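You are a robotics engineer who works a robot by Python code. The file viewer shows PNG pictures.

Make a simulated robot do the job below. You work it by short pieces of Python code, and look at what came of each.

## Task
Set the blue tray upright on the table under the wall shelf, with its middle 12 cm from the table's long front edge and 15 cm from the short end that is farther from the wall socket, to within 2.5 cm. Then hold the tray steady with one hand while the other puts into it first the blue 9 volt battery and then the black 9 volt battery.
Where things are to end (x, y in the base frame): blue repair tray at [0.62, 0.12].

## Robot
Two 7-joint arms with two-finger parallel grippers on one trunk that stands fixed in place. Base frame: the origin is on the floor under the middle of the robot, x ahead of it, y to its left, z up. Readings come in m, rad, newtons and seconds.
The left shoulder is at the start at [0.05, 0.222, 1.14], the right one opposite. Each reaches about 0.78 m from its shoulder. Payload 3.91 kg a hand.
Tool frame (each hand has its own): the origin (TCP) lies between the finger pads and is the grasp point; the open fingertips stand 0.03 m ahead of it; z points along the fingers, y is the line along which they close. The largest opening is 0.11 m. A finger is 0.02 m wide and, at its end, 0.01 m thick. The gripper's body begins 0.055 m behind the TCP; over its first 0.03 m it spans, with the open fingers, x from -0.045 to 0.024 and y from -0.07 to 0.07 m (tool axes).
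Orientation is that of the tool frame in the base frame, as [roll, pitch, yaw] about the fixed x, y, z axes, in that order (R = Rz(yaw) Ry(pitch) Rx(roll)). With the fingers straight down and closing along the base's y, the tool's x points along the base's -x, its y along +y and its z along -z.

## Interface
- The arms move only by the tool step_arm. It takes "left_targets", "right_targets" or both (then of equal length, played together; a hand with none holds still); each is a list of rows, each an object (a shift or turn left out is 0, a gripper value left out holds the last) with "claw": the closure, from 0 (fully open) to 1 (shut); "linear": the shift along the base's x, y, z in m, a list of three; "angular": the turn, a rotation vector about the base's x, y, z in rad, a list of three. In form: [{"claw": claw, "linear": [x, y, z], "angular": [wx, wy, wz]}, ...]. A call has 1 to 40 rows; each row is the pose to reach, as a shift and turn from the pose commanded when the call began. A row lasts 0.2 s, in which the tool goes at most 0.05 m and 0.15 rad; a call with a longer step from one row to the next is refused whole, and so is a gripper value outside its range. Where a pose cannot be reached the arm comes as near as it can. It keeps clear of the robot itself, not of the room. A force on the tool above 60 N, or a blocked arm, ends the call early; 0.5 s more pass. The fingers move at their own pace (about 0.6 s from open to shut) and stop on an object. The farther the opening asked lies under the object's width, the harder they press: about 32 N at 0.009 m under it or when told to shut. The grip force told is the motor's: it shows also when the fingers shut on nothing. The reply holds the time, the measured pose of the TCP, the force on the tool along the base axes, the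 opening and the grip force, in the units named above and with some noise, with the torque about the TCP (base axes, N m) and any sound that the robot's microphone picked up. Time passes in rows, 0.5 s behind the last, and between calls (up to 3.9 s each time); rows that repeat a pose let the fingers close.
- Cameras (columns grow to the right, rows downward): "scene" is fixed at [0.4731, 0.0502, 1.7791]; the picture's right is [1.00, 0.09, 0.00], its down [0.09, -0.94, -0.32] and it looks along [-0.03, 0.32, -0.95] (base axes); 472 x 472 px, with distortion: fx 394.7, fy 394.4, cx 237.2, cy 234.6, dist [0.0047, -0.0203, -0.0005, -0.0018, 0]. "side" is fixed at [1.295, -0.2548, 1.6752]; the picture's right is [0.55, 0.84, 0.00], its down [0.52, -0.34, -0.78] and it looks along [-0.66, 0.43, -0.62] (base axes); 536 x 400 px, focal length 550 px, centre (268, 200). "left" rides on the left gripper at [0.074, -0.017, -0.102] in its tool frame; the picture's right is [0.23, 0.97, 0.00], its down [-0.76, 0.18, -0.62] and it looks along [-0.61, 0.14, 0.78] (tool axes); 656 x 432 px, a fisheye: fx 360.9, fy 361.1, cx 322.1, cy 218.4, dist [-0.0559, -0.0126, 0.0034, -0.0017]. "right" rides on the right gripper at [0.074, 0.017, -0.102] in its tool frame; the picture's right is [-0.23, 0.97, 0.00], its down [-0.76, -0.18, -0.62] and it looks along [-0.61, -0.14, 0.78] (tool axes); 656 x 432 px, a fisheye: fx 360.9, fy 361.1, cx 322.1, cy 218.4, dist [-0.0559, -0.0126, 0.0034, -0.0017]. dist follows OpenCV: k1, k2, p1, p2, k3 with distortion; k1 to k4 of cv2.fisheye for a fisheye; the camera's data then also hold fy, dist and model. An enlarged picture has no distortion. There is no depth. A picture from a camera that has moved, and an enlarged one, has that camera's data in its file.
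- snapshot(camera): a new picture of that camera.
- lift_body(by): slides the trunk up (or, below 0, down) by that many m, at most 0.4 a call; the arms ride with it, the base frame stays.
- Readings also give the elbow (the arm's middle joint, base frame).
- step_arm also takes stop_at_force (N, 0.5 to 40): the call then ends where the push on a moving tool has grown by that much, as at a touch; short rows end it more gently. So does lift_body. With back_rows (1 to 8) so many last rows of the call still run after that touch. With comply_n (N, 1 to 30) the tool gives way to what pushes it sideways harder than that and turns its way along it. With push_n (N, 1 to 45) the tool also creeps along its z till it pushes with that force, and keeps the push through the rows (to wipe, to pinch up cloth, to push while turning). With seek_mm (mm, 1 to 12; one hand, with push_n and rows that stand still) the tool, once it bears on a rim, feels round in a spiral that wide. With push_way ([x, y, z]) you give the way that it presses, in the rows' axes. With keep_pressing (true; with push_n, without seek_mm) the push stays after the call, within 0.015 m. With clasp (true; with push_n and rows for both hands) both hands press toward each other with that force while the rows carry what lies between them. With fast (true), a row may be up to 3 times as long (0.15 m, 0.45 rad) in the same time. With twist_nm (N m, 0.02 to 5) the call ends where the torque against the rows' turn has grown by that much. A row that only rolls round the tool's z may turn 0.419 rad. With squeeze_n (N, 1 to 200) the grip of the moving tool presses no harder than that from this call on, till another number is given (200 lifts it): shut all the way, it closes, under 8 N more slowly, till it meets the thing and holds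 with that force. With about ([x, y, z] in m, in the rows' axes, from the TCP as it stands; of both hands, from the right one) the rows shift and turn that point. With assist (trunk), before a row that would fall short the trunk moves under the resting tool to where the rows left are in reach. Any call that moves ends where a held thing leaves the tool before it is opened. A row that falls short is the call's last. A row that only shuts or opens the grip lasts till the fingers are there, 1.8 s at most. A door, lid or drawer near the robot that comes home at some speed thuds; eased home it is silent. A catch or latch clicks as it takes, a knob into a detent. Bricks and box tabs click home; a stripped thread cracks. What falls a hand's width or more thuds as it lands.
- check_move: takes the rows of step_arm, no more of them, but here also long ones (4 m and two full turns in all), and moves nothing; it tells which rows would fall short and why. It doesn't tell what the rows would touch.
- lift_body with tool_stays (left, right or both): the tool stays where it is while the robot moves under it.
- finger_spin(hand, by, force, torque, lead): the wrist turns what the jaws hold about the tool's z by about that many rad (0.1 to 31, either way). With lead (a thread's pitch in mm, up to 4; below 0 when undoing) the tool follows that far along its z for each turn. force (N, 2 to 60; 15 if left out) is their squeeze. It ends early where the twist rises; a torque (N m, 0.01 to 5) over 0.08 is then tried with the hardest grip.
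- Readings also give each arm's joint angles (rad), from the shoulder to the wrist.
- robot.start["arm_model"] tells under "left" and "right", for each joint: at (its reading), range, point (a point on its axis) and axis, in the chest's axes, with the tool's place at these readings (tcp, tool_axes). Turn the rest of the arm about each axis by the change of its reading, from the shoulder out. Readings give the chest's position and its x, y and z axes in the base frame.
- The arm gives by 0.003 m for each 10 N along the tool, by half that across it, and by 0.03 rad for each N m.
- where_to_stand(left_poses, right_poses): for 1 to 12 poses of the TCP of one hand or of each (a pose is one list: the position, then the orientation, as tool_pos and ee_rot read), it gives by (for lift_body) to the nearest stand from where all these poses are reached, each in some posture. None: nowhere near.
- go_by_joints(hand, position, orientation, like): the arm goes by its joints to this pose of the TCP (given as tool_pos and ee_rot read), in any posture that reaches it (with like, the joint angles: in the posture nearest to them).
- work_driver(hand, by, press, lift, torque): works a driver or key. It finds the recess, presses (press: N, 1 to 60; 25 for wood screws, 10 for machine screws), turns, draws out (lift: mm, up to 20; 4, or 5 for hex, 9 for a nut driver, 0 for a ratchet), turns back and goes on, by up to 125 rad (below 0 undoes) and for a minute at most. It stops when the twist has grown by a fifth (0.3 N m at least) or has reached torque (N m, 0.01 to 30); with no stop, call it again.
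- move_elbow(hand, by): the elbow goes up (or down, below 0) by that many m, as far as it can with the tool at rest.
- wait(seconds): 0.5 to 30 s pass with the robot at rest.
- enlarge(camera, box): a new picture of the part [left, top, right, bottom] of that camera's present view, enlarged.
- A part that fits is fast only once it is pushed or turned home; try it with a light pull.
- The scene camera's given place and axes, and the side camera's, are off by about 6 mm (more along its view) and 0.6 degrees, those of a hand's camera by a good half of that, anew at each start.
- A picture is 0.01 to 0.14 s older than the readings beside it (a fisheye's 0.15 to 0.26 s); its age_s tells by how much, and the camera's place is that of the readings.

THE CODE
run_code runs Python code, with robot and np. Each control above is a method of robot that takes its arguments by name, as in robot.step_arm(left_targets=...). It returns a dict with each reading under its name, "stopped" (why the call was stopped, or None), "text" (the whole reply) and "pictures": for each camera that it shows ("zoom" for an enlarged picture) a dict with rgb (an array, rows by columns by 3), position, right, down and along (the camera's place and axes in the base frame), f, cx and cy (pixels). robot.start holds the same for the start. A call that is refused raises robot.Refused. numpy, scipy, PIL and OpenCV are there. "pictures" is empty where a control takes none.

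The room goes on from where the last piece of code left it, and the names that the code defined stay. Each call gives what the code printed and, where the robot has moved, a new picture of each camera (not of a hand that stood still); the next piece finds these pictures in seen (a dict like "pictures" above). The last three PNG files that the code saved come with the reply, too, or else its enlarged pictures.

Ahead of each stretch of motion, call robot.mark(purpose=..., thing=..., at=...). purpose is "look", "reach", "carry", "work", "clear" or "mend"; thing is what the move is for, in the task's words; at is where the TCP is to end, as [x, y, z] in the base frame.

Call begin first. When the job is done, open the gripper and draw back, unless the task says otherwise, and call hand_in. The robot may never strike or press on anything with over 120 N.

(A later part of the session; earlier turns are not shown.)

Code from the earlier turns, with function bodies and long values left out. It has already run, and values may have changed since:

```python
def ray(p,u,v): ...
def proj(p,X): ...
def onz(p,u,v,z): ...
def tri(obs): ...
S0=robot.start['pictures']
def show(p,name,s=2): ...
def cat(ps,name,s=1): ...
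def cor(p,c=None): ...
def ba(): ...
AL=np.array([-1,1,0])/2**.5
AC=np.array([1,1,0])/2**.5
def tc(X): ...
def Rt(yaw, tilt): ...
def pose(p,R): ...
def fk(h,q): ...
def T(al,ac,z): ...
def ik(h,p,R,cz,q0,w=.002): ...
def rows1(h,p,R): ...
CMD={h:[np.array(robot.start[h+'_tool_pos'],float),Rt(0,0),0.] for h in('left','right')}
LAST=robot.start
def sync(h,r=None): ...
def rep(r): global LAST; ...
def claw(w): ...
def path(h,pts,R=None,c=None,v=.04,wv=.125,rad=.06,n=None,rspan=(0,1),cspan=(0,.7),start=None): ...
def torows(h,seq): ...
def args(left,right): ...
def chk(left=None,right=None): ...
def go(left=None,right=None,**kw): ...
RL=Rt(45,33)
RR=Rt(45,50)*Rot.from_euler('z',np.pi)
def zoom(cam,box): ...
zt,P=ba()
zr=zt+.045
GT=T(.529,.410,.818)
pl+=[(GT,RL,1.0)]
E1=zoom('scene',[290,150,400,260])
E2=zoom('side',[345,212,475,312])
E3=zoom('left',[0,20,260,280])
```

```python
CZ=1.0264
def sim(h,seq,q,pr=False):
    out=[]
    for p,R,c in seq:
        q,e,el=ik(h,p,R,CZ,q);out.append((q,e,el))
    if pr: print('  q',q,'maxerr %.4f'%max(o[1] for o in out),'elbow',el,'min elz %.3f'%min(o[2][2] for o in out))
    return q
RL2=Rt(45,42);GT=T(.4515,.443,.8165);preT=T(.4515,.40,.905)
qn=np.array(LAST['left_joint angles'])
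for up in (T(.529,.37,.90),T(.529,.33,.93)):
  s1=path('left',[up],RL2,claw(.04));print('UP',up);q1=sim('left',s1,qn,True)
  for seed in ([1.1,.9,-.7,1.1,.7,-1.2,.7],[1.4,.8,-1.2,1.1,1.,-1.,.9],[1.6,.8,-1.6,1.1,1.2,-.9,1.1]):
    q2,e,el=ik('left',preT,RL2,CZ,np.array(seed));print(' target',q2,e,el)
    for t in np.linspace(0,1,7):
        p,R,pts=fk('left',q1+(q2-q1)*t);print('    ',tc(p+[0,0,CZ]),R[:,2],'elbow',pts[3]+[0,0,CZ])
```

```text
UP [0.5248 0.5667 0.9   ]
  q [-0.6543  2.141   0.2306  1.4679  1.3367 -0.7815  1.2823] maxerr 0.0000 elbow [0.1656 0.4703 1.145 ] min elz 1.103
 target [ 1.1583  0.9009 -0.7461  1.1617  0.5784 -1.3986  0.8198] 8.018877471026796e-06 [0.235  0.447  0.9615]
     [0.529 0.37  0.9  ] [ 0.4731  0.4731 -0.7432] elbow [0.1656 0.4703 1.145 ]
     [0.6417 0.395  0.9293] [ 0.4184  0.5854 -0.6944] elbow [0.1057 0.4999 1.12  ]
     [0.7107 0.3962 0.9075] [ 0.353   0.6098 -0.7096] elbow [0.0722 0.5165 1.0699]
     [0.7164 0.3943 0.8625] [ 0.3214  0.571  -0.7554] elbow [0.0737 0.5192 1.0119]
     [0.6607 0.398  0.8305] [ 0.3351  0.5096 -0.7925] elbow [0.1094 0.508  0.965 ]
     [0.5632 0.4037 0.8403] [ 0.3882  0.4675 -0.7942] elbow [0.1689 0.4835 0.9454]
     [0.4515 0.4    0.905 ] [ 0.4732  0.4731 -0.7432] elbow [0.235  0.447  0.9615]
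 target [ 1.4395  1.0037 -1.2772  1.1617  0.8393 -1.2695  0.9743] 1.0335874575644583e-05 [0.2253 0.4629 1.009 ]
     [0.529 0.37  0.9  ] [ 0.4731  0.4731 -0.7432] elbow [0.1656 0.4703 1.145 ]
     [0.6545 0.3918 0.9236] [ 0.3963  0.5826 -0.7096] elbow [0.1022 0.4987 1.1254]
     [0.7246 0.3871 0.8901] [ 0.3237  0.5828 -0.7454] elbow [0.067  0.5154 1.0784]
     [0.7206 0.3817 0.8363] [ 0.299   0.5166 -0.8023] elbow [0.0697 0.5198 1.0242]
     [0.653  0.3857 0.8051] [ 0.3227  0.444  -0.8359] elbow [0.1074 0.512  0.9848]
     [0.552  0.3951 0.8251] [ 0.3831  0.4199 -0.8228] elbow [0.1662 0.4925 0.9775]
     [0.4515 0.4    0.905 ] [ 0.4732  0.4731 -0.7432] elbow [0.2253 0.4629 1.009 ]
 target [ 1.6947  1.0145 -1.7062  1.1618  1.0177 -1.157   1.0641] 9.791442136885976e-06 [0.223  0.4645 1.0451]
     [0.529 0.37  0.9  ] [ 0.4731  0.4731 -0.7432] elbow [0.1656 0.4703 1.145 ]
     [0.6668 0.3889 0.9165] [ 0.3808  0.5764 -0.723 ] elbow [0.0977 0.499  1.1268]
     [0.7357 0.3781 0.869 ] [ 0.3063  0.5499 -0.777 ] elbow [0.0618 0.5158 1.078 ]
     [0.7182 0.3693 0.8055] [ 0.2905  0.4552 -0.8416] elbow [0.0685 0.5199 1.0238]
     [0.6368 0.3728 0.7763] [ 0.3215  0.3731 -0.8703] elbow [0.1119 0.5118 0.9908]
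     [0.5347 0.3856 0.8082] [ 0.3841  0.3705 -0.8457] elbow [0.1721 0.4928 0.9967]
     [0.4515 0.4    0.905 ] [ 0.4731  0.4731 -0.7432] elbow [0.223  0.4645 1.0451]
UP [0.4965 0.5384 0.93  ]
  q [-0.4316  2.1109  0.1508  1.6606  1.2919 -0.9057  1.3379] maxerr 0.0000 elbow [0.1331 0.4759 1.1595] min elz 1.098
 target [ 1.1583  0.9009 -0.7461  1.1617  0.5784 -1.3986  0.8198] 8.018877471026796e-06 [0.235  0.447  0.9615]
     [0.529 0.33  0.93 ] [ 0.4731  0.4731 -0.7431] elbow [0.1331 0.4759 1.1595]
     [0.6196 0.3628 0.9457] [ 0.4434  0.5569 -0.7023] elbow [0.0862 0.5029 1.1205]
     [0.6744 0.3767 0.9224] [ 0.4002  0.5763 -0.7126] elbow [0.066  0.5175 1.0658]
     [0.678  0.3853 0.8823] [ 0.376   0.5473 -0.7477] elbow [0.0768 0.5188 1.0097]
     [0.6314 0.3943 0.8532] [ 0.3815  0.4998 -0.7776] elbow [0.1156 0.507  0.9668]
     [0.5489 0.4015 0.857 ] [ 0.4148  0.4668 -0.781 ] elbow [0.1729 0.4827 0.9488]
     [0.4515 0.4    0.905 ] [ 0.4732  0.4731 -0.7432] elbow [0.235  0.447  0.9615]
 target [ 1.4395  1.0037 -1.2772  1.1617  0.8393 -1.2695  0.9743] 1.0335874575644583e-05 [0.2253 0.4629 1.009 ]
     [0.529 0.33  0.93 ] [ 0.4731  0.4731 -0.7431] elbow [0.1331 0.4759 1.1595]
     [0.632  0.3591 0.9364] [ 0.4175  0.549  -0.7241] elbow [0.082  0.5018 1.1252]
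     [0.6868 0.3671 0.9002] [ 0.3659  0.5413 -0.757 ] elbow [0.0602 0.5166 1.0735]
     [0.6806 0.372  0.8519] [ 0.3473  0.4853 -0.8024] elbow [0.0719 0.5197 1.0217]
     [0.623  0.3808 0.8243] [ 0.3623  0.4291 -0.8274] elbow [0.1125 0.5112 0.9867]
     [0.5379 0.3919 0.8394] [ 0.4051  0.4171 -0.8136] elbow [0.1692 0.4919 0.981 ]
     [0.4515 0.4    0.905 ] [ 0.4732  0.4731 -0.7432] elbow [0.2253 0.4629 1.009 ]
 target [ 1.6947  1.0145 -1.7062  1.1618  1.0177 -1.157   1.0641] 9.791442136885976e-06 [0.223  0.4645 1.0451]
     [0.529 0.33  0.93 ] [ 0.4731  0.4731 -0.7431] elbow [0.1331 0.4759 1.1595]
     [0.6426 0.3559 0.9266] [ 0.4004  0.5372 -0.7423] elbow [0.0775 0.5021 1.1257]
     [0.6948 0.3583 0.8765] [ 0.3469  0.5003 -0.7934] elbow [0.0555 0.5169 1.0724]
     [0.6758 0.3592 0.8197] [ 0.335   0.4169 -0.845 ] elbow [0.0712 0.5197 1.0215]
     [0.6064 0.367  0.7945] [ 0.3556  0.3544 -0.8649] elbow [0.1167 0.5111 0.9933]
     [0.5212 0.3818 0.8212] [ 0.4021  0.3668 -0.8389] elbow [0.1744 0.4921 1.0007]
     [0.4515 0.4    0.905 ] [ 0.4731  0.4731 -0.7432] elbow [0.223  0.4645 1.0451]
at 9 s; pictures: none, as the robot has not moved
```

```python
q0=np.array([0.44,1.77,-0.246,1.862,1.803,-1.709,0.241])
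pre0=T(.529,.381,.8845)
s0=path('left',[pre0-.05*AC+[0,0,.04],pre0],RL,rspan=(0,.92),n=21,start=[np.array([.3253,.4659,.9415]),Rt(0,0),0])
sim('left',s0,q0,True);print('actual [-0.805, 2.159, 0.354, 1.264, 1.649, -0.833, 0.972]')
best=[]
for al,ac,z in [(.52,.30,.95),(.52,.26,.95),(.50,.26,.95),(.48,.26,.95),(.48,.22,.95),(.52,.22,.95),(.48,.30,.97),(.45,.3,.97),(.45,.26,.95)]:
  up=T(al,ac,z);q1=sim('left',path('left',[up],RL2),qn)
  for pz,pac in ((.905,.40),(.93,.38)):
    for seed in ([1.1,.9,-.7,1.1,.7,-1.2,.7],[1.3,.9,-1.05,1.1,.9,-1.1,.85]):
      q2,e,el=ik('left',T(.4515,pac,pz),RL2,CZ,np.array(seed))
      tr=np.array([tc(fk('left',q1+(q2-q1)*t)[0]+[0,0,CZ]) for t in np.linspace(0,1,21)])
      print((al,ac,z),pz,'elz %.3f'%el[2],'max al %.3f max ac %.3f min z %.3f len %.3f'%(tr[:,0].max(),tr[:,1].max(),tr[:,2].min(),np.linalg.norm(np.diff(tr,axis=0),axis=1).sum()),q1[:3])
```

```text
q [-0.8041  2.1634  0.3486  1.2667  1.645  -0.832   0.9848] maxerr 0.0000 elbow [0.1869 0.4653 1.1321] min elz 1.077
actual [-0.805, 2.159, 0.354, 1.264, 1.649, -0.833, 0.972]
(0.52, 0.3, 0.95) 0.905 elz 0.961 max al 0.664 max ac 0.401 min z 0.864 len 0.433 [-0.3227  2.1277  0.128 ]
(0.52, 0.3, 0.95) 0.905 elz 0.994 max al 0.670 max ac 0.400 min z 0.847 len 0.454 [-0.3227  2.1277  0.128 ]
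(0.52, 0.3, 0.95) 0.93 elz 0.967 max al 0.655 max ac 0.383 min z 0.883 len 0.403 [-0.3227  2.1277  0.128 ]
(0.52, 0.3, 0.95) 0.93 elz 1.001 max al 0.662 max ac 0.380 min z 0.866 len 0.426 [-0.3227  2.1277  0.128 ]
(0.52, 0.26, 0.95) 0.905 elz 0.961 max al 0.636 max ac 0.400 min z 0.877 len 0.388 [-0.1972  2.115   0.063 ]
(0.52, 0.26, 0.95) 0.905 elz 0.994 max al 0.641 max ac 0.400 min z 0.858 len 0.405 [-0.1972  2.115   0.063 ]
(0.52, 0.26, 0.95) 0.93 elz 0.967 max al 0.629 max ac 0.381 min z 0.896 len 0.360 [-0.1972  2.115   0.063 ]
(0.52, 0.26, 0.95) 0.93 elz 1.001 max al 0.635 max ac 0.380 min z 0.878 len 0.378 [-0.1972  2.115   0.063 ]
(0.5, 0.26, 0.95) 0.905 elz 0.961 max al 0.647 max ac 0.401 min z 0.874 len 0.434 [-0.2958  2.1685  0.1422]
(0.5, 0.26, 0.95) 0.905 elz 0.994 max al 0.653 max ac 0.400 min z 0.856 len 0.451 [-0.2958  2.1685  0.1422]
(0.5, 0.26, 0.95) 0.93 elz 0.967 max al 0.639 max ac 0.382 min z 0.893 len 0.404 [-0.2958  2.1685  0.1422]
(0.5, 0.26, 0.95) 0.93 elz 1.001 max al 0.646 max ac 0.380 min z 0.876 len 0.423 [-0.2958  2.1685  0.1422]
(0.48, 0.26, 0.95) 0.905 elz 0.961 max al 0.659 max ac 0.401 min z 0.872 len 0.484 [-0.3785  2.228   0.204 ]
(0.48, 0.26, 0.95) 0.905 elz 0.994 max al 0.666 max ac 0.400 min z 0.854 len 0.501 [-0.3785  2.228   0.204 ]
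(0.48, 0.26, 0.95) 0.93 elz 0.967 max al 0.650 max ac 0.383 min z 0.892 len 0.451 [-0.3785  2.228   0.204 ]
(0.48, 0.26, 0.95) 0.93 elz 1.001 max al 0.658 max ac 0.380 min z 0.875 len 0.472 [-0.3785  2.228   0.204 ]
(0.48, 0.22, 0.95) 0.905 elz 0.961 max al 0.637 max ac 0.400 min z 0.882 len 0.456 [-0.2992  2.2228  0.1885]
(0.48, 0.22, 0.95) 0.905 elz 0.994 max al 0.642 max ac 0.400 min z 0.864 len 0.467 [-0.2992  2.2228  0.1885]
(0.48, 0.22, 0.95) 0.93 elz 0.967 max al 0.629 max ac 0.381 min z 0.902 len 0.424 [-0.2992  2.2228  0.1885]
(0.48, 0.22, 0.95) 0.93 elz 1.001 max al 0.635 max ac 0.380 min z 0.884 len 0.438 [-0.2992  2.2228  0.1885]
(0.52, 0.22, 0.95) 0.905 elz 0.961 max al 0.613 max ac 0.400 min z 0.888 len 0.367 [-0.0903  2.1199  0.0098]
(0.52, 0.22, 0.95) 0.905 elz 0.994 max al 0.618 max ac 0.400 min z 0.869 len 0.378 [-0.0903  2.1199  0.0098]
(0.52, 0.22, 0.95) 0.93 elz 0.967 max al 0.607 max ac 0.380 min z 0.907 len 0.339 [-0.0903  2.1199  0.0098]
(0.52, 0.22, 0.95) 0.93 elz 1.001 max al 0.614 max ac 0.380 min z 0.888 len 0.352 [-0.0903  2.1199  0.0098]
(0.48, 0.3, 0.97) 0.905 elz 0.961 max al 0.688 max ac 0.403 min z 0.864 len 0.537 [-0.438   2.2524  0.2426]
(0.48, 0.3, 0.97) 0.905 elz 0.994 max al 0.695 max ac 0.400 min z 0.847 len 0.560 [-0.438   2.2524  0.2426]
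(0.48, 0.3, 0.97) 0.93 elz 0.967 max al 0.678 max ac 0.385 min z 0.883 len 0.504 [-0.438   2.2524  0.2426]
(0.48, 0.3, 0.97) 0.93 elz 1.001 max al 0.686 max ac 0.381 min z 0.868 len 0.529 [-0.438   2.2524  0.2426]
(0.45, 0.3, 0.97) 0.905 elz 0.961 max al 0.705 max ac 0.404 min z 0.861 len 0.613 [-0.5297  2.3367  0.3016]
(0.45, 0.3, 0.97) 0.905 elz 0.994 max al 0.713 max ac 0.400 min z 0.846 len 0.638 [-0.5297  2.3367  0.3016]
(0.45, 0.3, 0.97) 0.93 elz 0.967 max al 0.694 max ac 0.386 min z 0.882 len 0.577 [-0.5297  2.3367  0.3016]
(0.45, 0.3, 0.97) 0.93 elz 1.001 max al 0.703 max ac 0.382 min z 0.867 len 0.605 [-0.5297  2.3367  0.3016]
(0.45, 0.26, 0.95) 0.905 elz 0.961 max al 0.678 max ac 0.402 min z 0.870 len 0.561 [-0.4804  2.3205  0.2749]
(0.45, 0.26, 0.95) 0.905 elz 0.994 max al 0.685 max ac 0.400 min z 0.853 len 0.581 [-0.4804  2.3205  0.2749]
(0.45, 0.26, 0.95) 0.93 elz 0.967 max al 0.668 max ac 0.384 min z 0.890 len 0.526 [-0.4804  2.3205  0.2749]
(0.45, 0.26, 0.95) 0.93 elz 1.001 max al 0.676 max ac 0.381 min z 0.874 len 0.549 [-0.4804  2.3205  0.2749]
at 9 s; pictures: none, as the robot has not moved
```

```python
BL=(P['bl_s']+P['bl_b'])/2;BK=(P['bk_s']+P['bk_b'])/2
for a,b in(('bl_s','bl_b'),('bk_s','bk_b')): d=P[b]-P[a];print(np.degrees(np.arctan2(d[1],d[0])))
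print(tc(BL),tc(BK))
def U(a): return np.array([np.cos(np.radians(a)),np.sin(np.radians(a)),0])
Z=np.array([0,0,1.])
def setz(p,z): p=np.array(p,float);p[2]=z;return p
DT=T(.148+.109,.121-.014,.8165)
gB=setz(BL,.82)-.004*U(33.5);gK=setz(BK,.82)-.003*U(5.5)
pB=T(.195,.145,.824);pK=T(.195,.095,.824)
preT=T(.4515,.385,.92)
plan=[('grasp',[GT],RL2),('carry',[GT+.06*Z-.02*AC,DT+.06*Z,DT],RL2),('clear',[DT+.08*Z-.03*AC],RL2),
('preblue',[gB+.10*Z-.09*U(33.5),gB+.06*Z-.03*U(33.5)],Rt(33.5,25)),('blue',[gB],Rt(33.5,25)),('carryB',[gB+.11*Z-.05*U(33.5),pB+.11*Z,pB],Rt(20,25)),
('black',[pB+.09*Z,gK+.09*Z,gK],Rt(5.5,20)),('carryK',[gK+.09*Z,pK+.09*Z,pK],Rt(20,20))]
for seed in ([1.1,.9,-.7,1.1,.7,-1.2,.7],[1.3,.9,-1.05,1.1,.9,-1.1,.85],[1.5,.9,-1.4,1.1,1,-1.1,.95]):
    q,e,el=ik('left',preT,RL2,CZ,np.array(seed));print('START',q,el);st=[preT,RL2,0]
    for nm,pts,R in plan:
        s=path('left',pts,R,start=st);print(nm,end='');q=sim('left',s,q,True);st=list(s[-1])
print('right');sim('right',path('right',[T(.039,.083,.816)]),np.array(LAST['right_joint angles']),True)
```

```text
33.6633855649149
5.530648327723925
[0.6719 0.3861 0.8261] [0.476  0.2018 0.8253]
START [ 1.1576  0.9281 -0.7366  1.2506  0.5901 -1.4657  0.8458] [0.2292 0.4524 0.964 ]
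grasp  q [ 1.1259  0.7675 -0.779   0.7875  0.5394 -1.088   0.752 ] maxerr 0.0000 elbow [0.2583 0.4187 0.9428] min elz 0.943
carry  q [ 1.1646  0.5013 -1.2694  1.7027  0.4999 -1.8979  1.7334] maxerr 0.0000 elbow [0.3005 0.3485 0.925 ] min elz 0.914
clear  q [ 1.528   0.5003 -1.4819  1.7903  0.8631 -1.9571  1.9081] maxerr 0.0000 elbow [0.3205 0.3475 1.0165] min elz 0.929
preblue  q [ 1.5167  1.5751 -1.4287  1.305   1.4095 -1.2414  0.3309] maxerr 0.0000 elbow [0.0687 0.5199 1.0281] min elz 1.017
blue  q [ 1.4075  1.4603 -1.5059  1.1134  1.4837 -1.0527  0.2713] maxerr 0.0000 elbow [0.1022 0.5158 1.019 ] min elz 1.019
carryB  q [ 1.4561  0.4939 -1.4877  1.3412  1.0573 -1.4182  1.2226] maxerr 0.0000 elbow [0.3199 0.3457 0.9969] min elz 0.997
black  q [ 1.3837  1.434  -1.4595  1.8974  1.328  -1.216   0.6004] maxerr 0.0000 elbow [0.1097 0.5143 1.0173] min elz 1.000
carryK  q [ 1.4712  0.4661 -1.4994  1.4285  1.1413 -1.4946  1.3184] maxerr 0.0000 elbow [0.3236 0.3381 1.0004] min elz 1.000
START [ 1.3541  1.0134 -1.0978  1.2506  0.7686 -1.3751  0.9591] [0.2205 0.4653 0.9981]
grasp  q [ 1.2507  0.8292 -1.1311  0.7875  0.7507 -1.0218  0.8532] maxerr 0.0000 elbow [0.2562 0.4294 0.9669] min elz 0.967
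carry  q [ 1.18    0.5054 -1.2896  1.7027  0.5164 -1.8909  1.7468] maxerr 0.0000 elbow [0.3015 0.3494 0.9287] min elz 0.929
clear  q [ 1.528   0.5003 -1.4819  1.7903  0.8631 -1.9571  1.9081] maxerr 0.0000 elbow [0.3205 0.3475 1.0165] min elz 0.933
preblue  q [ 1.5167  1.5751 -1.4287  1.305   1.4095 -1.2414  0.3309] maxerr 0.0000 elbow [0.0687 0.5199 1.0281] min elz 1.017
blue  q [ 1.4075  1.4603 -1.5059  1.1134  1.4837 -1.0527  0.2713] maxerr 0.0000 elbow [0.1022 0.5158 1.019 ] min elz 1.019
carryB  q [ 1.4561  0.4939 -1.4877  1.3412  1.0573 -1.4182  1.2226] maxerr 0.0000 elbow [0.3199 0.3457 0.9969] min elz 0.997
black  q [ 1.3837  1.434  -1.4595  1.8974  1.328  -1.216   0.6004] maxerr 0.0000 elbow [0.1097 0.5143 1.0173] min elz 1.000
carryK  q [ 1.4712  0.4661 -1.4994  1.4285  1.1413 -1.4946  1.3184] maxerr 0.0000 elbow [0.3236 0.3381 1.0004] min elz 1.000
START [ 1.5563  1.0467 -1.4264  1.2506  0.903  -1.2916  1.0367] [0.2161 0.47   1.0268]
grasp  q [ 1.3811  0.8543 -1.4505  0.7875  0.9305 -0.9524  0.9277] maxerr 0.0000 elbow [0.2571 0.4336 0.989 ] min elz 0.989
carry  q [ 1.3749  0.5319 -1.5423  1.7028  0.7063 -1.7893  1.8967] maxerr 0.0000 elbow [0.3117 0.3559 0.975 ] min elz 0.975
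clear  q [ 1.528   0.5003 -1.4819  1.7903  0.8631 -1.9571  1.9081] maxerr 0.0000 elbow [0.3205 0.3475 1.0165] min elz 0.979
preblue  q [ 1.5167  1.5751 -1.4287  1.305   1.4095 -1.2414  0.3309] maxerr 0.0000 elbow [0.0687 0.5199 1.0281] min elz 1.017
blue  q [ 1.4075  1.4603 -1.5059  1.1134  1.4837 -1.0527  0.2713] maxerr 0.0000 elbow [0.1022 0.5158 1.019 ] min elz 1.019
carryB  q [ 1.4561  0.4939 -1.4877  1.3412  1.0573 -1.4182  1.2226] maxerr 0.0000 elbow [0.3199 0.3457 0.9969] min elz 0.997
black  q [ 1.3837  1.434  -1.4595  1.8974  1.328  -1.216   0.6004] maxerr 0.0000 elbow [0.1097 0.5143 1.0173] min elz 1.000
carryK  q [ 1.4712  0.4661 -1.4994  1.4285  1.1413 -1.4946  1.3184] maxerr 0.0000 elbow [0.3236 0.3381 1.0004] min elz 1.000
right
  q [ 1.349   0.2027 -1.4572  0.9383 -1.7152  0.6262 -0.0925] maxerr 0.0000 elbow [ 0.3388 -0.2627  0.9636] min elz 0.964
at 9 s; pictures: none, as the robot has not moved
```

```python
up=T(.54,.235,.96)
pl=path('left',[up],RL2,claw(.04),cspan=(.1,.9));q1=sim('left',pl,qn,True)
q2,e,el=ik('left',preT,RL2,CZ,np.array([1.2,.95,-.8,1.25,.62,-1.45,.86]))
tr=np.array([tc(fk('left',q1+(q2-q1)*t)[0]+[0,0,CZ]) for t in np.linspace(0,1,9)]);print(tr)
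assert tr[:,2].min()>.888 and tr[:,0].max()<.62
robot.mark(purpose='mend',thing='blue tray',at=[float(a) for a in preT])
if chk(pl):
    r=go(pl)
    if not r['stopped']:
        r=robot.go_by_joints(hand='left',position=[float(a) for a in preT],orientation=[float(a) for a in RL2.as_euler('xyz')],like=[float(a) for a in q2]);rep(r)
        CMD['left'][0]=preT.copy()
F1=zoom('left',[190,0,470,280]);F2=zoom('side',[345,212,475,312]);cat([F1,F2],'a.png')
```

```text
q [ 0.0136  2.1026 -0.0831  2.0604  1.2548 -1.0939  1.484 ] maxerr 0.0000 elbow [0.0679 0.4796 1.1761] min elz 1.099
[[0.54   0.235  0.96  ]
 [0.5727 0.2711 0.9677]
 [0.5981 0.3004 0.9618]
 [0.6105 0.3245 0.9462]
 [0.6065 0.3447 0.9264]
 [0.5857 0.3612 0.9089]
 [0.5502 0.374  0.8994]
 [0.5038 0.3822 0.9022]
 [0.4515 0.385  0.92  ]]
9 0 every row is in reach
clock: 10.8
left_tool_pos: [0.4233, 0.4793, 0.9598]
left_ee_rot: [-3.141, 0.734, -2.356]
left_wrist_force: [-0.3, 0.1, -1.1]
left_moment: [-0.01, -0.01, -0.04]
left_width: 0.0395
left_finger_force: 0.1
left_joint angles: [0.003, 2.107, -0.086, 2.065, 1.244, -1.086, 1.499]
left_elbow: [0.0691, 0.4773, 1.1797]
right_tool_pos: [0.6011, -0.0507, 0.9315]
right_ee_rot: [3.141, -0.876, 0.782]
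right_wrist_force: [-0.2, 0.6, -0.1]
right_moment: [0.01, 0.01, -0.01]
right_width: 0.0399
right_finger_force: 0.0
right_joint angles: [1.529, 0.576, -1.433, 1.503, -1.761, 0.817, 0.19]
right_elbow: [0.3123, -0.3654, 1.0204]
left joints allow a turn about the tool's z of: [4.538, -1.571]
trunk travel left (down, up): [-0.272, 0.211]
chest position: [-0.0003, 0.0001, 1.0297]
chest axes: [[1.0, 0.0, 0.0], [0.0, 1.0, 0.0001], [0.0, -0.0001, 1.0]]
clock: 13.8
left_tool_pos: [0.5904, 0.5228, 0.92]
left_ee_rot: [3.135, 0.734, -2.358]
left_wrist_force: [-0.9, -0.2, -0.2]
left_moment: [0.05, -0.01, -0.01]
left_width: 0.0395
left_finger_force: 0.1
left_joint angles: [1.155, 0.93, -0.749, 1.251, 0.592, -1.459, 0.855]
left_elbow: [0.2292, 0.4536, 0.9662]
right_tool_pos: [0.6012, -0.0507, 0.9316]
right_ee_rot: [3.141, -0.876, 0.784]
right_wrist_force: [-0.5, -0.1, -0.4]
right_moment: [0.05, 0.01, -0.01]
right_width: 0.0399
right_finger_force: 0.1
right_joint angles: [1.529, 0.576, -1.433, 1.503, -1.761, 0.817, 0.19]
right_elbow: [0.3106, -0.3636, 1.0203]
trunk travel left (down, up): [-0.272, 0.211]
chest position: [-0.0003, 0.0002, 1.03]
chest axes: [[1.0, -0.0001, 0.0], [0.0001, 1.0, 0.0], [0.0, 0.0, 1.0]]
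at 14 s; pictures: scene, left, side, a.png
```

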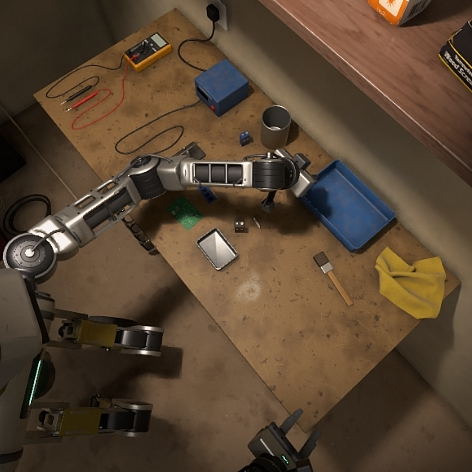

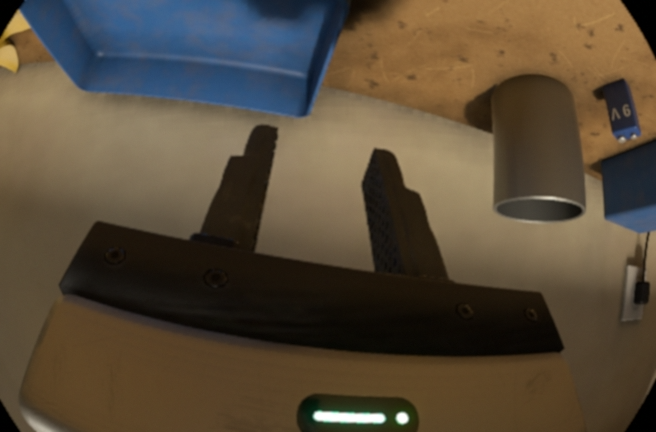

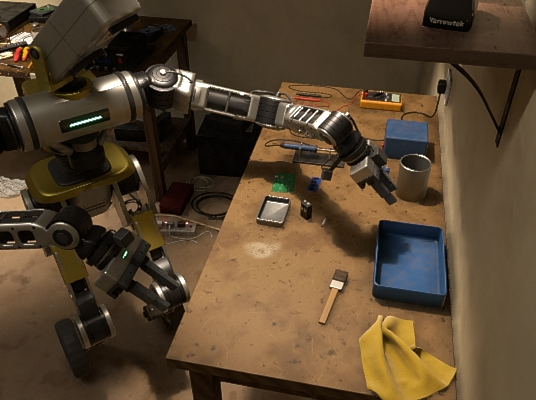

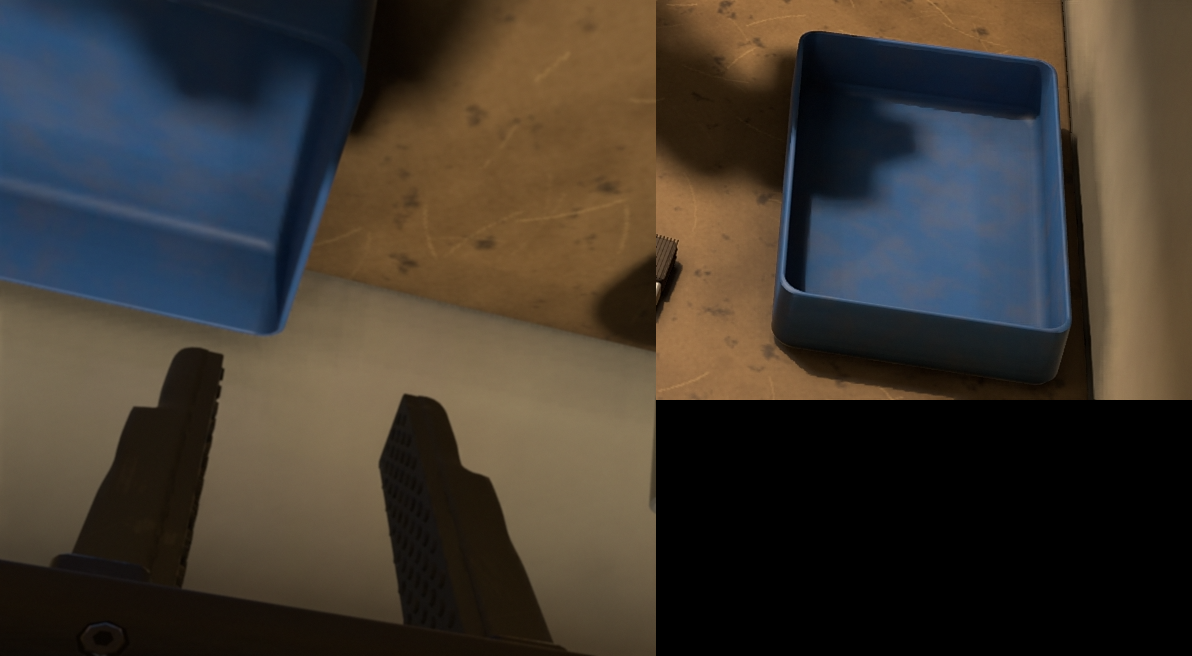

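```python
CZ=1.03
for uv in [(354,95),(289,305)]: print(tc(onz(cor(F1),*uv,zr)))
GT=T(.4515,.443,.816)
robot.mark(purpose='reach',thing='blue tray',at=[float(a) for a in GT])
pl=path('left',[GT],v=.028)
pl+=[(GT,RL2,1.0)]
if chk(pl): r=go(pl)
F2=zoom('side',[320,170,480,310]);cat([F2],'a.png',1.5)
```

```text
[0.4515 0.3965 0.8219]
[0.4521 0.5014 0.8219]
8 0 every row is in reach
clock: 16.0
left_tool_pos: [0.6314, 0.5631, 0.8175]
left_ee_rot: [3.141, 0.731, -2.358]
left_wrist_force: [-0.8, -0.2, 0.6]
left_moment: [-0.02, -0.07, -0.07]
left_width: 0.0025
left_finger_force: 32.1
left_joint angles: [1.117, 0.759, -0.768, 0.78, 0.527, -1.082, 0.75]
left_elbow: [0.2562, 0.4196, 0.9416]
right_tool_pos: [0.6012, -0.0506, 0.9316]
right_ee_rot: [3.141, -0.876, 0.784]
right_wrist_force: [0.5, -0.5, 0.5]
right_moment: [-0.01, 0.01, 0.01]
right_width: 0.0399
right_finger_force: 0.1
right_joint angles: [1.529, 0.576, -1.433, 1.503, -1.761, 0.817, 0.19]
right_elbow: [0.3106, -0.3636, 1.0203]
left joints allow a turn about the tool's z of: [3.84, -2.793]
trunk travel left (down, up): [-0.272, 0.211]
chest position: [-0.0003, 0.0002, 1.0299]
chest axes: [[1.0, 0.0, 0.0], [0.0, 1.0, -0.0001], [0.0, 0.0001, 1.0]]
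at 16 s; pictures: scene, left, side, a.png
```

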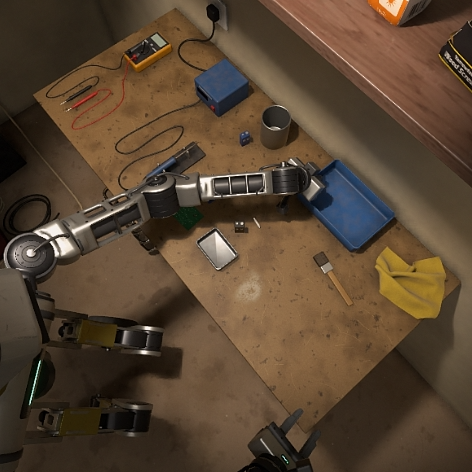

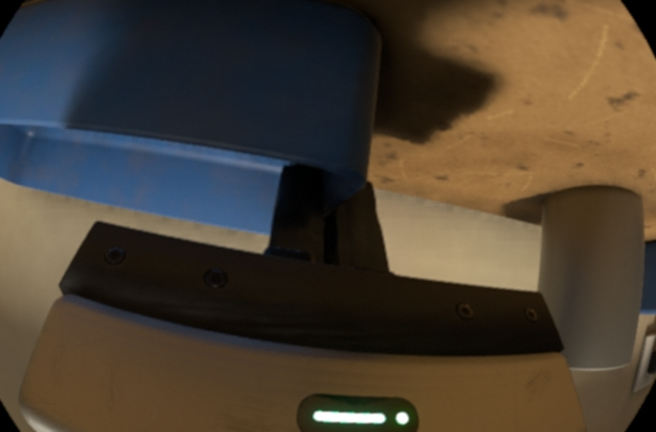

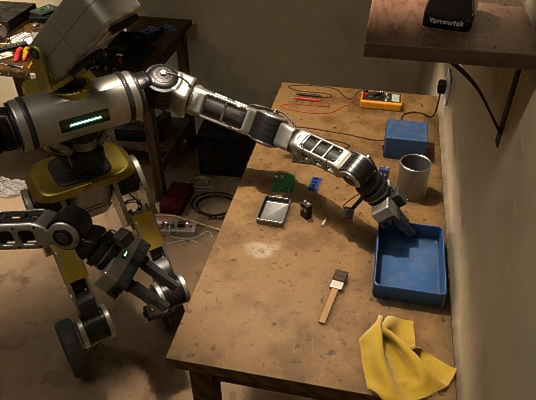

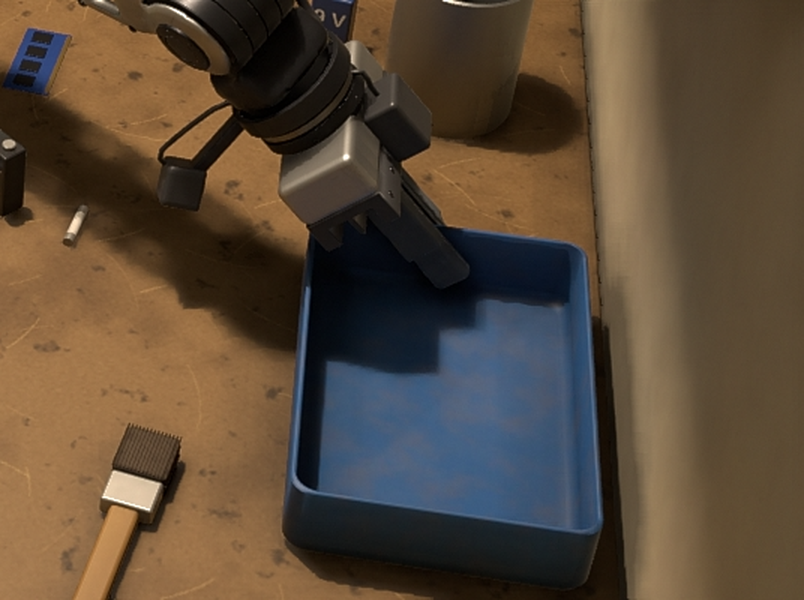

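```python
DT=T(.148+.109,.121-.014,.816)
robot.mark(purpose='carry',thing='blue tray',at=[float(a) for a in DT])
pl=path('left',[GT+.05*Z-.006*AC,GT+.07*Z-.035*AC-.012*AL],v=.025,rad=.03)
if chk(pl): r=go(pl)
G1=zoom('scene',[275,135,415,275]);G2=zoom('side',[320,170,480,310]);cat([G1,G2],'a.png',1.5)
```

```text
7 0 every row is in reach
clock: 17.9
left_tool_pos: [0.6137, 0.5306, 0.8862]
left_ee_rot: [3.131, 0.733, -2.364]
left_wrist_force: [-0.2, -1.7, -1.0]
left_moment: [0.08, 0.06, -0.02]
left_width: 0.0026
left_finger_force: 32.1
left_joint angles: [1.159, 0.857, -0.785, 1.082, 0.56, -1.335, 0.833]
left_elbow: [0.2424, 0.4365, 0.9599]
right_tool_pos: [0.6013, -0.0505, 0.9316]
right_ee_rot: [3.141, -0.876, 0.784]
right_wrist_force: [0.7, -0.4, 0.4]
right_moment: [-0.01, 0.0, 0.02]
right_width: 0.0399
right_finger_force: 0.1
right_joint angles: [1.529, 0.576, -1.433, 1.503, -1.761, 0.817, 0.19]
right_elbow: [0.3106, -0.3636, 1.0203]
left joints allow a turn about the tool's z of: [4.014, -3.142]
trunk travel left (down, up): [-0.272, 0.211]
chest position: [-0.0002, 0.0003, 1.0298]
chest axes: [[1.0, 0.0, -0.0002], [0.0, 1.0, -0.0001], [0.0002, 0.0001, 1.0]]
at 18 s; pictures: scene, left, side, a.png
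```

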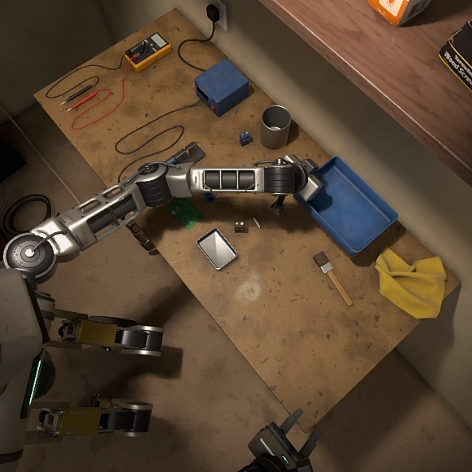

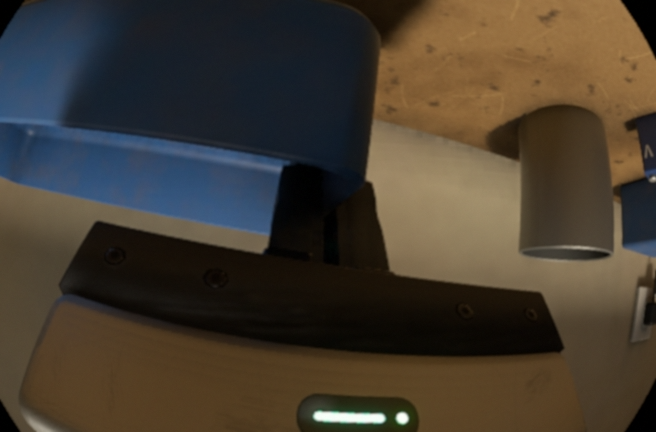

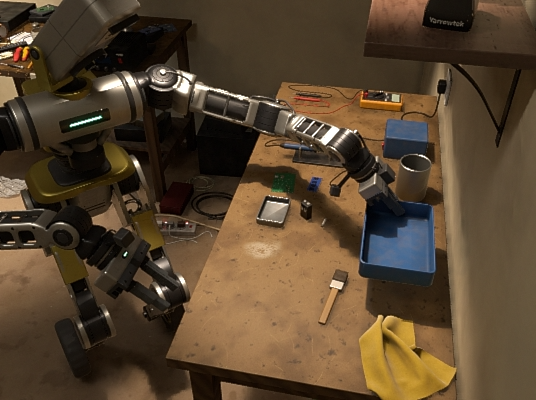

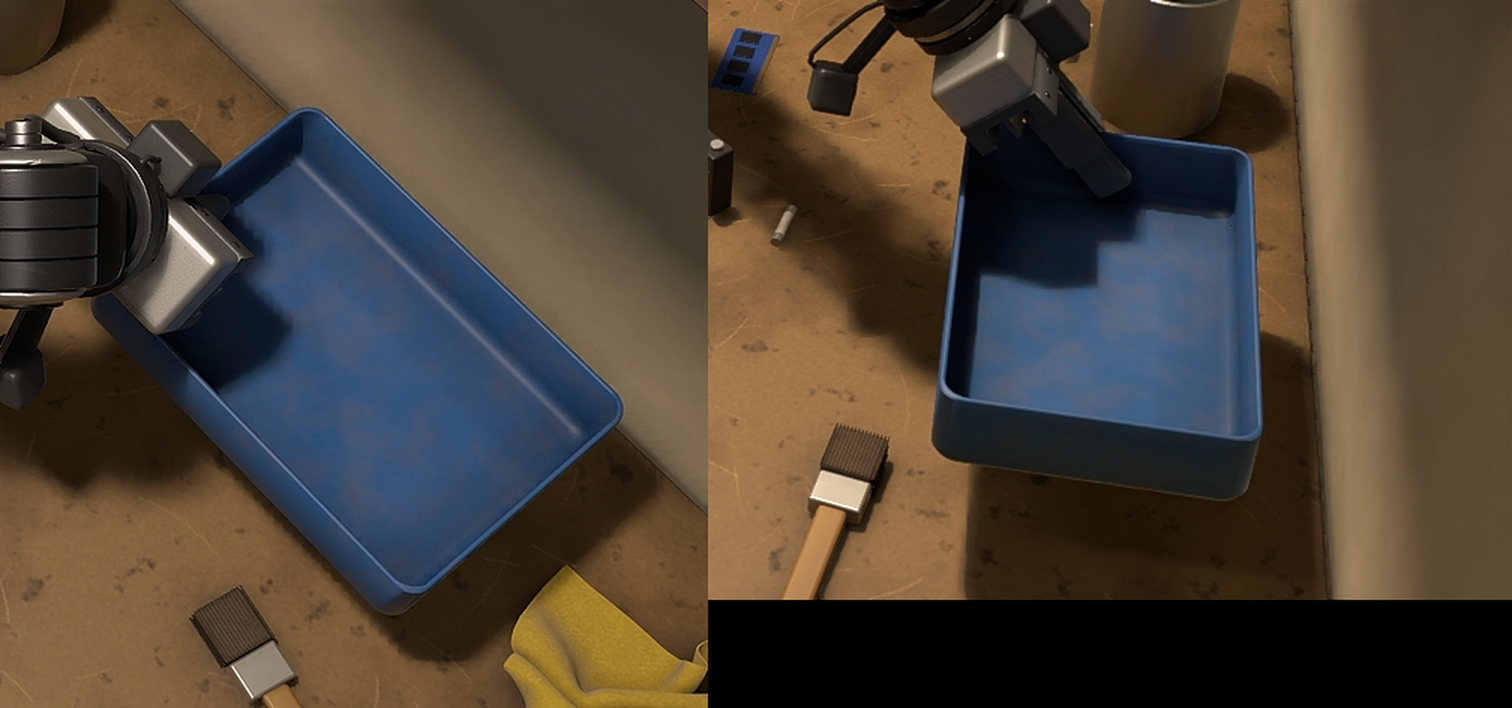

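```python
for n,a,b in [('BL',(302,110),(1247,153)),('BR',(621,410),(1256,436)),('FR',(411,589),(947,392))]:
    print(n,tc(tri([(cor(G1),a[0]/1.5,a[1]/1.5),(cor(G2),b[0]/1.5-472,b[1]/1.5)])[0]))
DT=T(.148+.109,.121-.014,.8165)
pl=path('left',[DT+.066*Z,DT+.003*Z],v=.035,rad=.06)
pl+=[(DT,RL2,1.0)]
sim('left',pl,np.array(LAST['left_joint angles']),True)
if chk(pl): r=go(pl)
G1=zoom('scene',[225,285,375,435]);G2=zoom('side',[150,230,330,380]);cat([G1,G2],'a.png',1.5)
```

```text
BL [0.4421 0.4932 0.8876]
BR [0.2261 0.4932 0.8895]
FR [0.2274 0.3514 0.8886]
  q [ 1.1696  0.504  -1.2872  1.6998  0.5068 -1.8865  1.746 ] maxerr 0.0000 elbow [0.3006 0.3491 0.9297] min elz 0.923
16 0 every row is in reach
clock: 21.4
left_tool_pos: [0.5326, 0.1894, 0.816]
left_ee_rot: [-3.136, 0.735, -2.353]
left_wrist_force: [0.3, 1.2, -1.0]
left_moment: [0.07, 0.08, -0.02]
left_width: 0.0026
left_finger_force: 31.8
left_joint angles: [1.058, 0.469, -1.136, 1.702, 0.379, -1.93, 1.642]
left_elbow: [0.2949, 0.3406, 0.9031]
right_tool_pos: [0.6013, -0.0506, 0.9316]
right_ee_rot: [3.141, -0.876, 0.784]
right_wrist_force: [0.6, 0.2, 0.4]
right_moment: [0.04, -0.04, 0.03]
right_width: 0.0399
right_finger_force: 0.1
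right_joint angles: [1.531, 0.576, -1.433, 1.501, -1.759, 0.819, 0.19]
right_elbow: [0.3097, -0.3682, 1.021]
left joints allow a turn about the tool's z of: [5.236, -2.269]
trunk travel left (down, up): [-0.272, 0.211]
chest position: [-0.0004, -0.0005, 1.0288]
chest axes: [[1.0, 0.0, -0.0001], [0.0, 1.0, -0.0001], [0.0001, 0.0001, 1.0]]
at 21 s; pictures: scene, left, side, a.png
```

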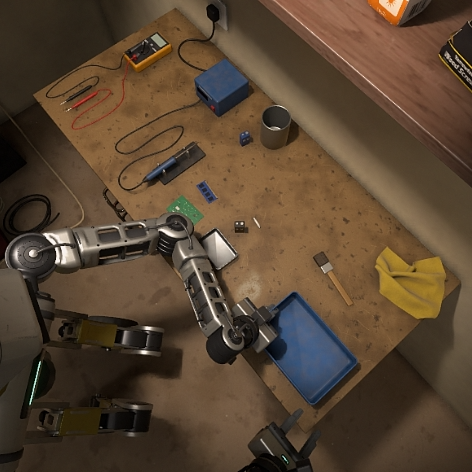

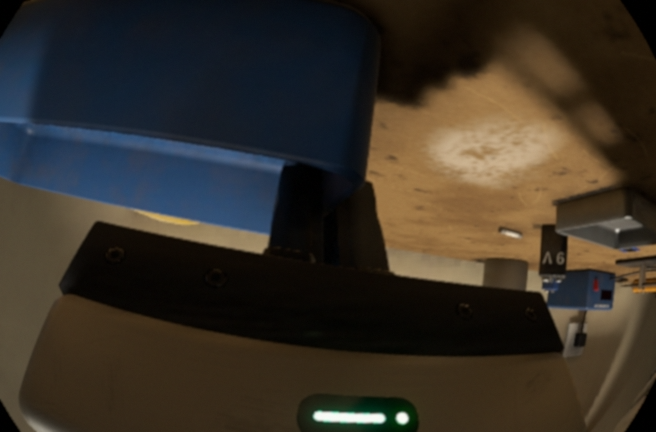

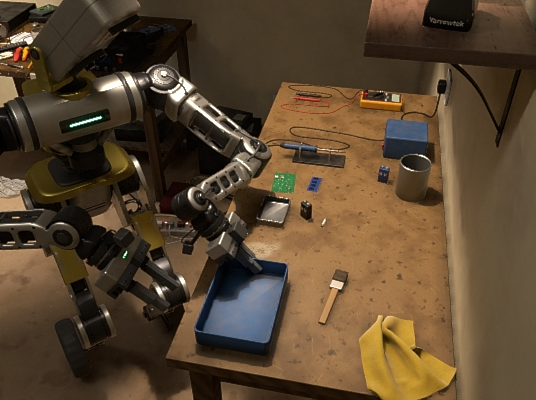

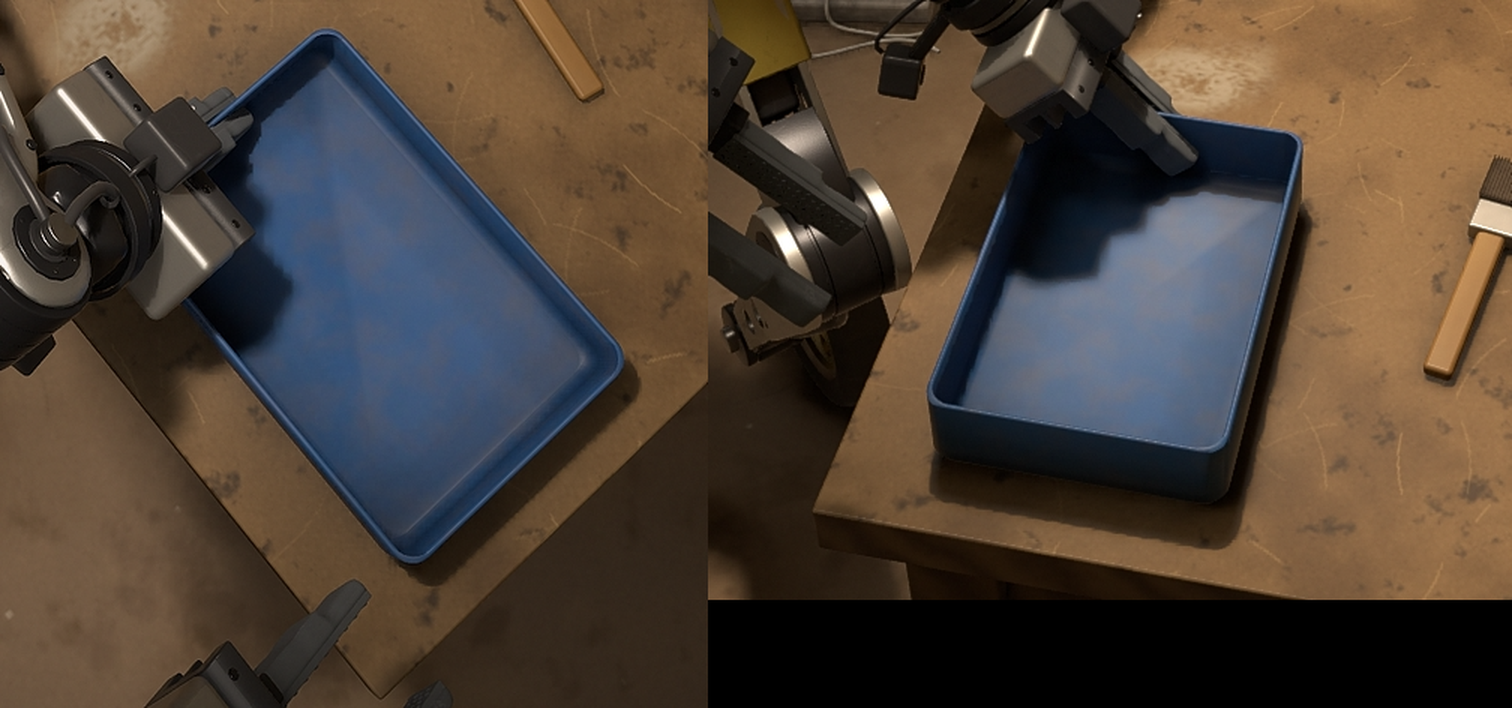

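```python
Q={}
for n,a,b in [('BL',(325,31),(1297,138)),('BR',(622,358),(1220,447)),('FR',(411,560),(932,398))]:
    Q[n]=tri([(cor(G1),a[0]/1.5,a[1]/1.5),(cor(G2),b[0]/1.5-472,b[1]/1.5)])[0];print(n,tc(Q[n]))
print('middle',(Q['BL']+Q['FR'])/2,tc((Q['BL']+Q['FR'])/2))
r=go([(DT-k*.001*Z,RL2,1.) for k in (1,2,3)],stop_at_force=2.5)
```

```text
BL [0.2556 0.1916 0.8198]
BR [0.0427 0.1934 0.8218]
FR [0.0425 0.0508 0.8217]
middle [0.6175 0.1221 0.8207] [0.149  0.1212 0.8207]
clock: 22.5
left_tool_pos: [0.5315, 0.1887, 0.8161]
left_ee_rot: [-3.138, 0.735, -2.353]
left_wrist_force: [-0.5, 0.5, 1.0]
left_moment: [0.08, 0.1, 0.01]
left_width: 0.0026
left_finger_force: 32.1
left_joint angles: [1.056, 0.468, -1.136, 1.703, 0.377, -1.934, 1.642]
left_elbow: [0.2913, 0.339, 0.9009]
right_tool_pos: [0.6012, -0.0506, 0.9316]
right_ee_rot: [3.141, -0.876, 0.784]
right_wrist_force: [1.3, -0.1, -0.3]
right_moment: [0.01, 0.0, 0.0]
right_width: 0.0399
right_finger_force: 0.0
right_joint angles: [1.531, 0.574, -1.433, 1.501, -1.759, 0.819, 0.19]
right_elbow: [0.3101, -0.3667, 1.0206]
left joints allow a turn about the tool's z of: [5.236, -2.269]
trunk travel left (down, up): [-0.271, 0.211]
chest position: [-0.0005, -0.0005, 1.0288]
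chest axes: [[1.0, 0.0, 0.0], [0.0, 1.0, 0.0], [0.0, 0.0, 1.0]]
stopped in row 3 (left hand): the force on the tool changed by as much as was asked; the commanded pose now lies on the row's line, as far along as the tool got
at 22 s; pictures: scene, side
```

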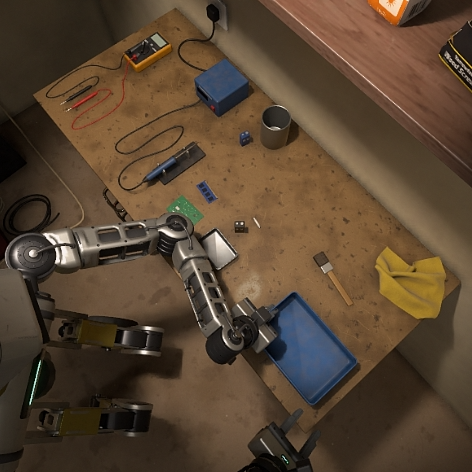

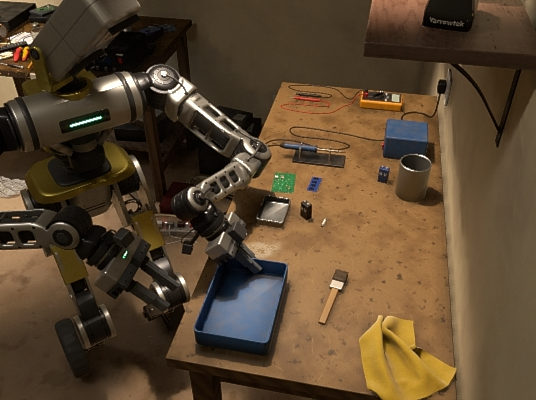

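```python
CMD['left'][0]=setz(DT,.8155)
outL=setz(DT,.885)+.01*AL
robot.mark(purpose='clear',thing='blue tray',at=[float(a) for a in outL])
st=[CMD['left'][0],RL2,claw(.04)]
pl=[tuple(st)]+path('left',[setz(DT,.86),outL],Rt(45,34),v=.03,rad=.02,rspan=(.15,1),start=st)
sim('left',pl,np.array(LAST['left_joint angles']),True)
HR=T(.0395,.087,.816)
if chk(pl):
    r=go(pl)
    pr=path('right',[HR],v=.032)+[(HR,RR,1.)]
    robot.mark(purpose='reach',thing='blue tray',at=[float(a) for a in HR])
    if not r['stopped'] and chk(None,pr): r=go(None,pr)
G1=zoom('scene',[225,285,375,435]);G2=zoom('side',[150,230,330,380]);cat([G1,G2],'a.png',1.5)
H1=zoom('scene',[225,95,305,175]);H2=zoom('side',[355,140,445,207]);cat([H1,H2],'b.png')
```

```text
q [ 1.3359  0.5542 -1.2225  1.7226  0.7933 -1.9571  1.7026] maxerr 0.0000 elbow [0.3074 0.3628 0.9754] min elz 0.902
5 0 every row is in reach
clock: 24.2
left_tool_pos: [0.5242, 0.1961, 0.8856]
left_ee_rot: [3.136, 0.594, -2.362]
left_wrist_force: [0.5, -0.1, 0.5]
left_moment: [0.04, -0.04, 0.01]
left_width: 0.0398
left_finger_force: 0.2
left_joint angles: [1.262, 0.525, -1.117, 1.721, 0.71, -2.012, 1.639]
left_elbow: [0.3045, 0.3547, 0.9583]
right_tool_pos: [0.6012, -0.0507, 0.9312]
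right_ee_rot: [-3.14, -0.875, 0.781]
right_wrist_force: [-0.2, -0.6, 1.0]
right_moment: [0.0, -0.02, -0.02]
right_width: 0.0399
right_finger_force: 0.1
right_joint angles: [1.529, 0.576, -1.433, 1.501, -1.761, 0.819, 0.19]
right_elbow: [0.3101, -0.3667, 1.0206]
left joints allow a turn about the tool's z of: [4.887, -1.222]
trunk travel left (down, up): [-0.271, 0.211]
chest position: [-0.0005, -0.0005, 1.0287]
chest axes: [[1.0, 0.0, 0.0], [0.0, 1.0, 0.0], [0.0, 0.0, 1.0]]
0 9 every row is in reach
clock: 26.7
left_tool_pos: [0.5244, 0.1962, 0.8855]
left_ee_rot: [3.136, 0.594, -2.361]
left_wrist_force: [-0.1, 0.2, -0.2]
left_moment: [-0.02, -0.04, 0.0]
left_width: 0.0398
left_finger_force: 0.0
left_joint angles: [1.262, 0.524, -1.117, 1.721, 0.709, -2.012, 1.639]
left_elbow: [0.3076, 0.3591, 0.9566]
right_tool_pos: [0.6713, 0.0202, 0.8174]
right_ee_rot: [-3.139, -0.877, 0.782]
right_wrist_force: [-1.8, 0.8, -0.6]
right_moment: [0.09, -0.03, 0.02]
right_width: 0.0027
right_finger_force: 31.8
right_joint angles: [1.342, 0.182, -1.445, 0.906, -1.712, 0.623, -0.112]
right_elbow: [0.338, -0.2561, 0.9648]
right joints allow a turn about the tool's z of: [3.142, -2.793]
trunk travel left (down, up): [-0.271, 0.211]
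chest position: [-0.0005, -0.0005, 1.0288]
chest axes: [[1.0, 0.0, 0.0], [0.0, 1.0, 0.0], [0.0, 0.0, 1.0]]
at 27 s; pictures: scene, right, left, side, a.png, b.png
```

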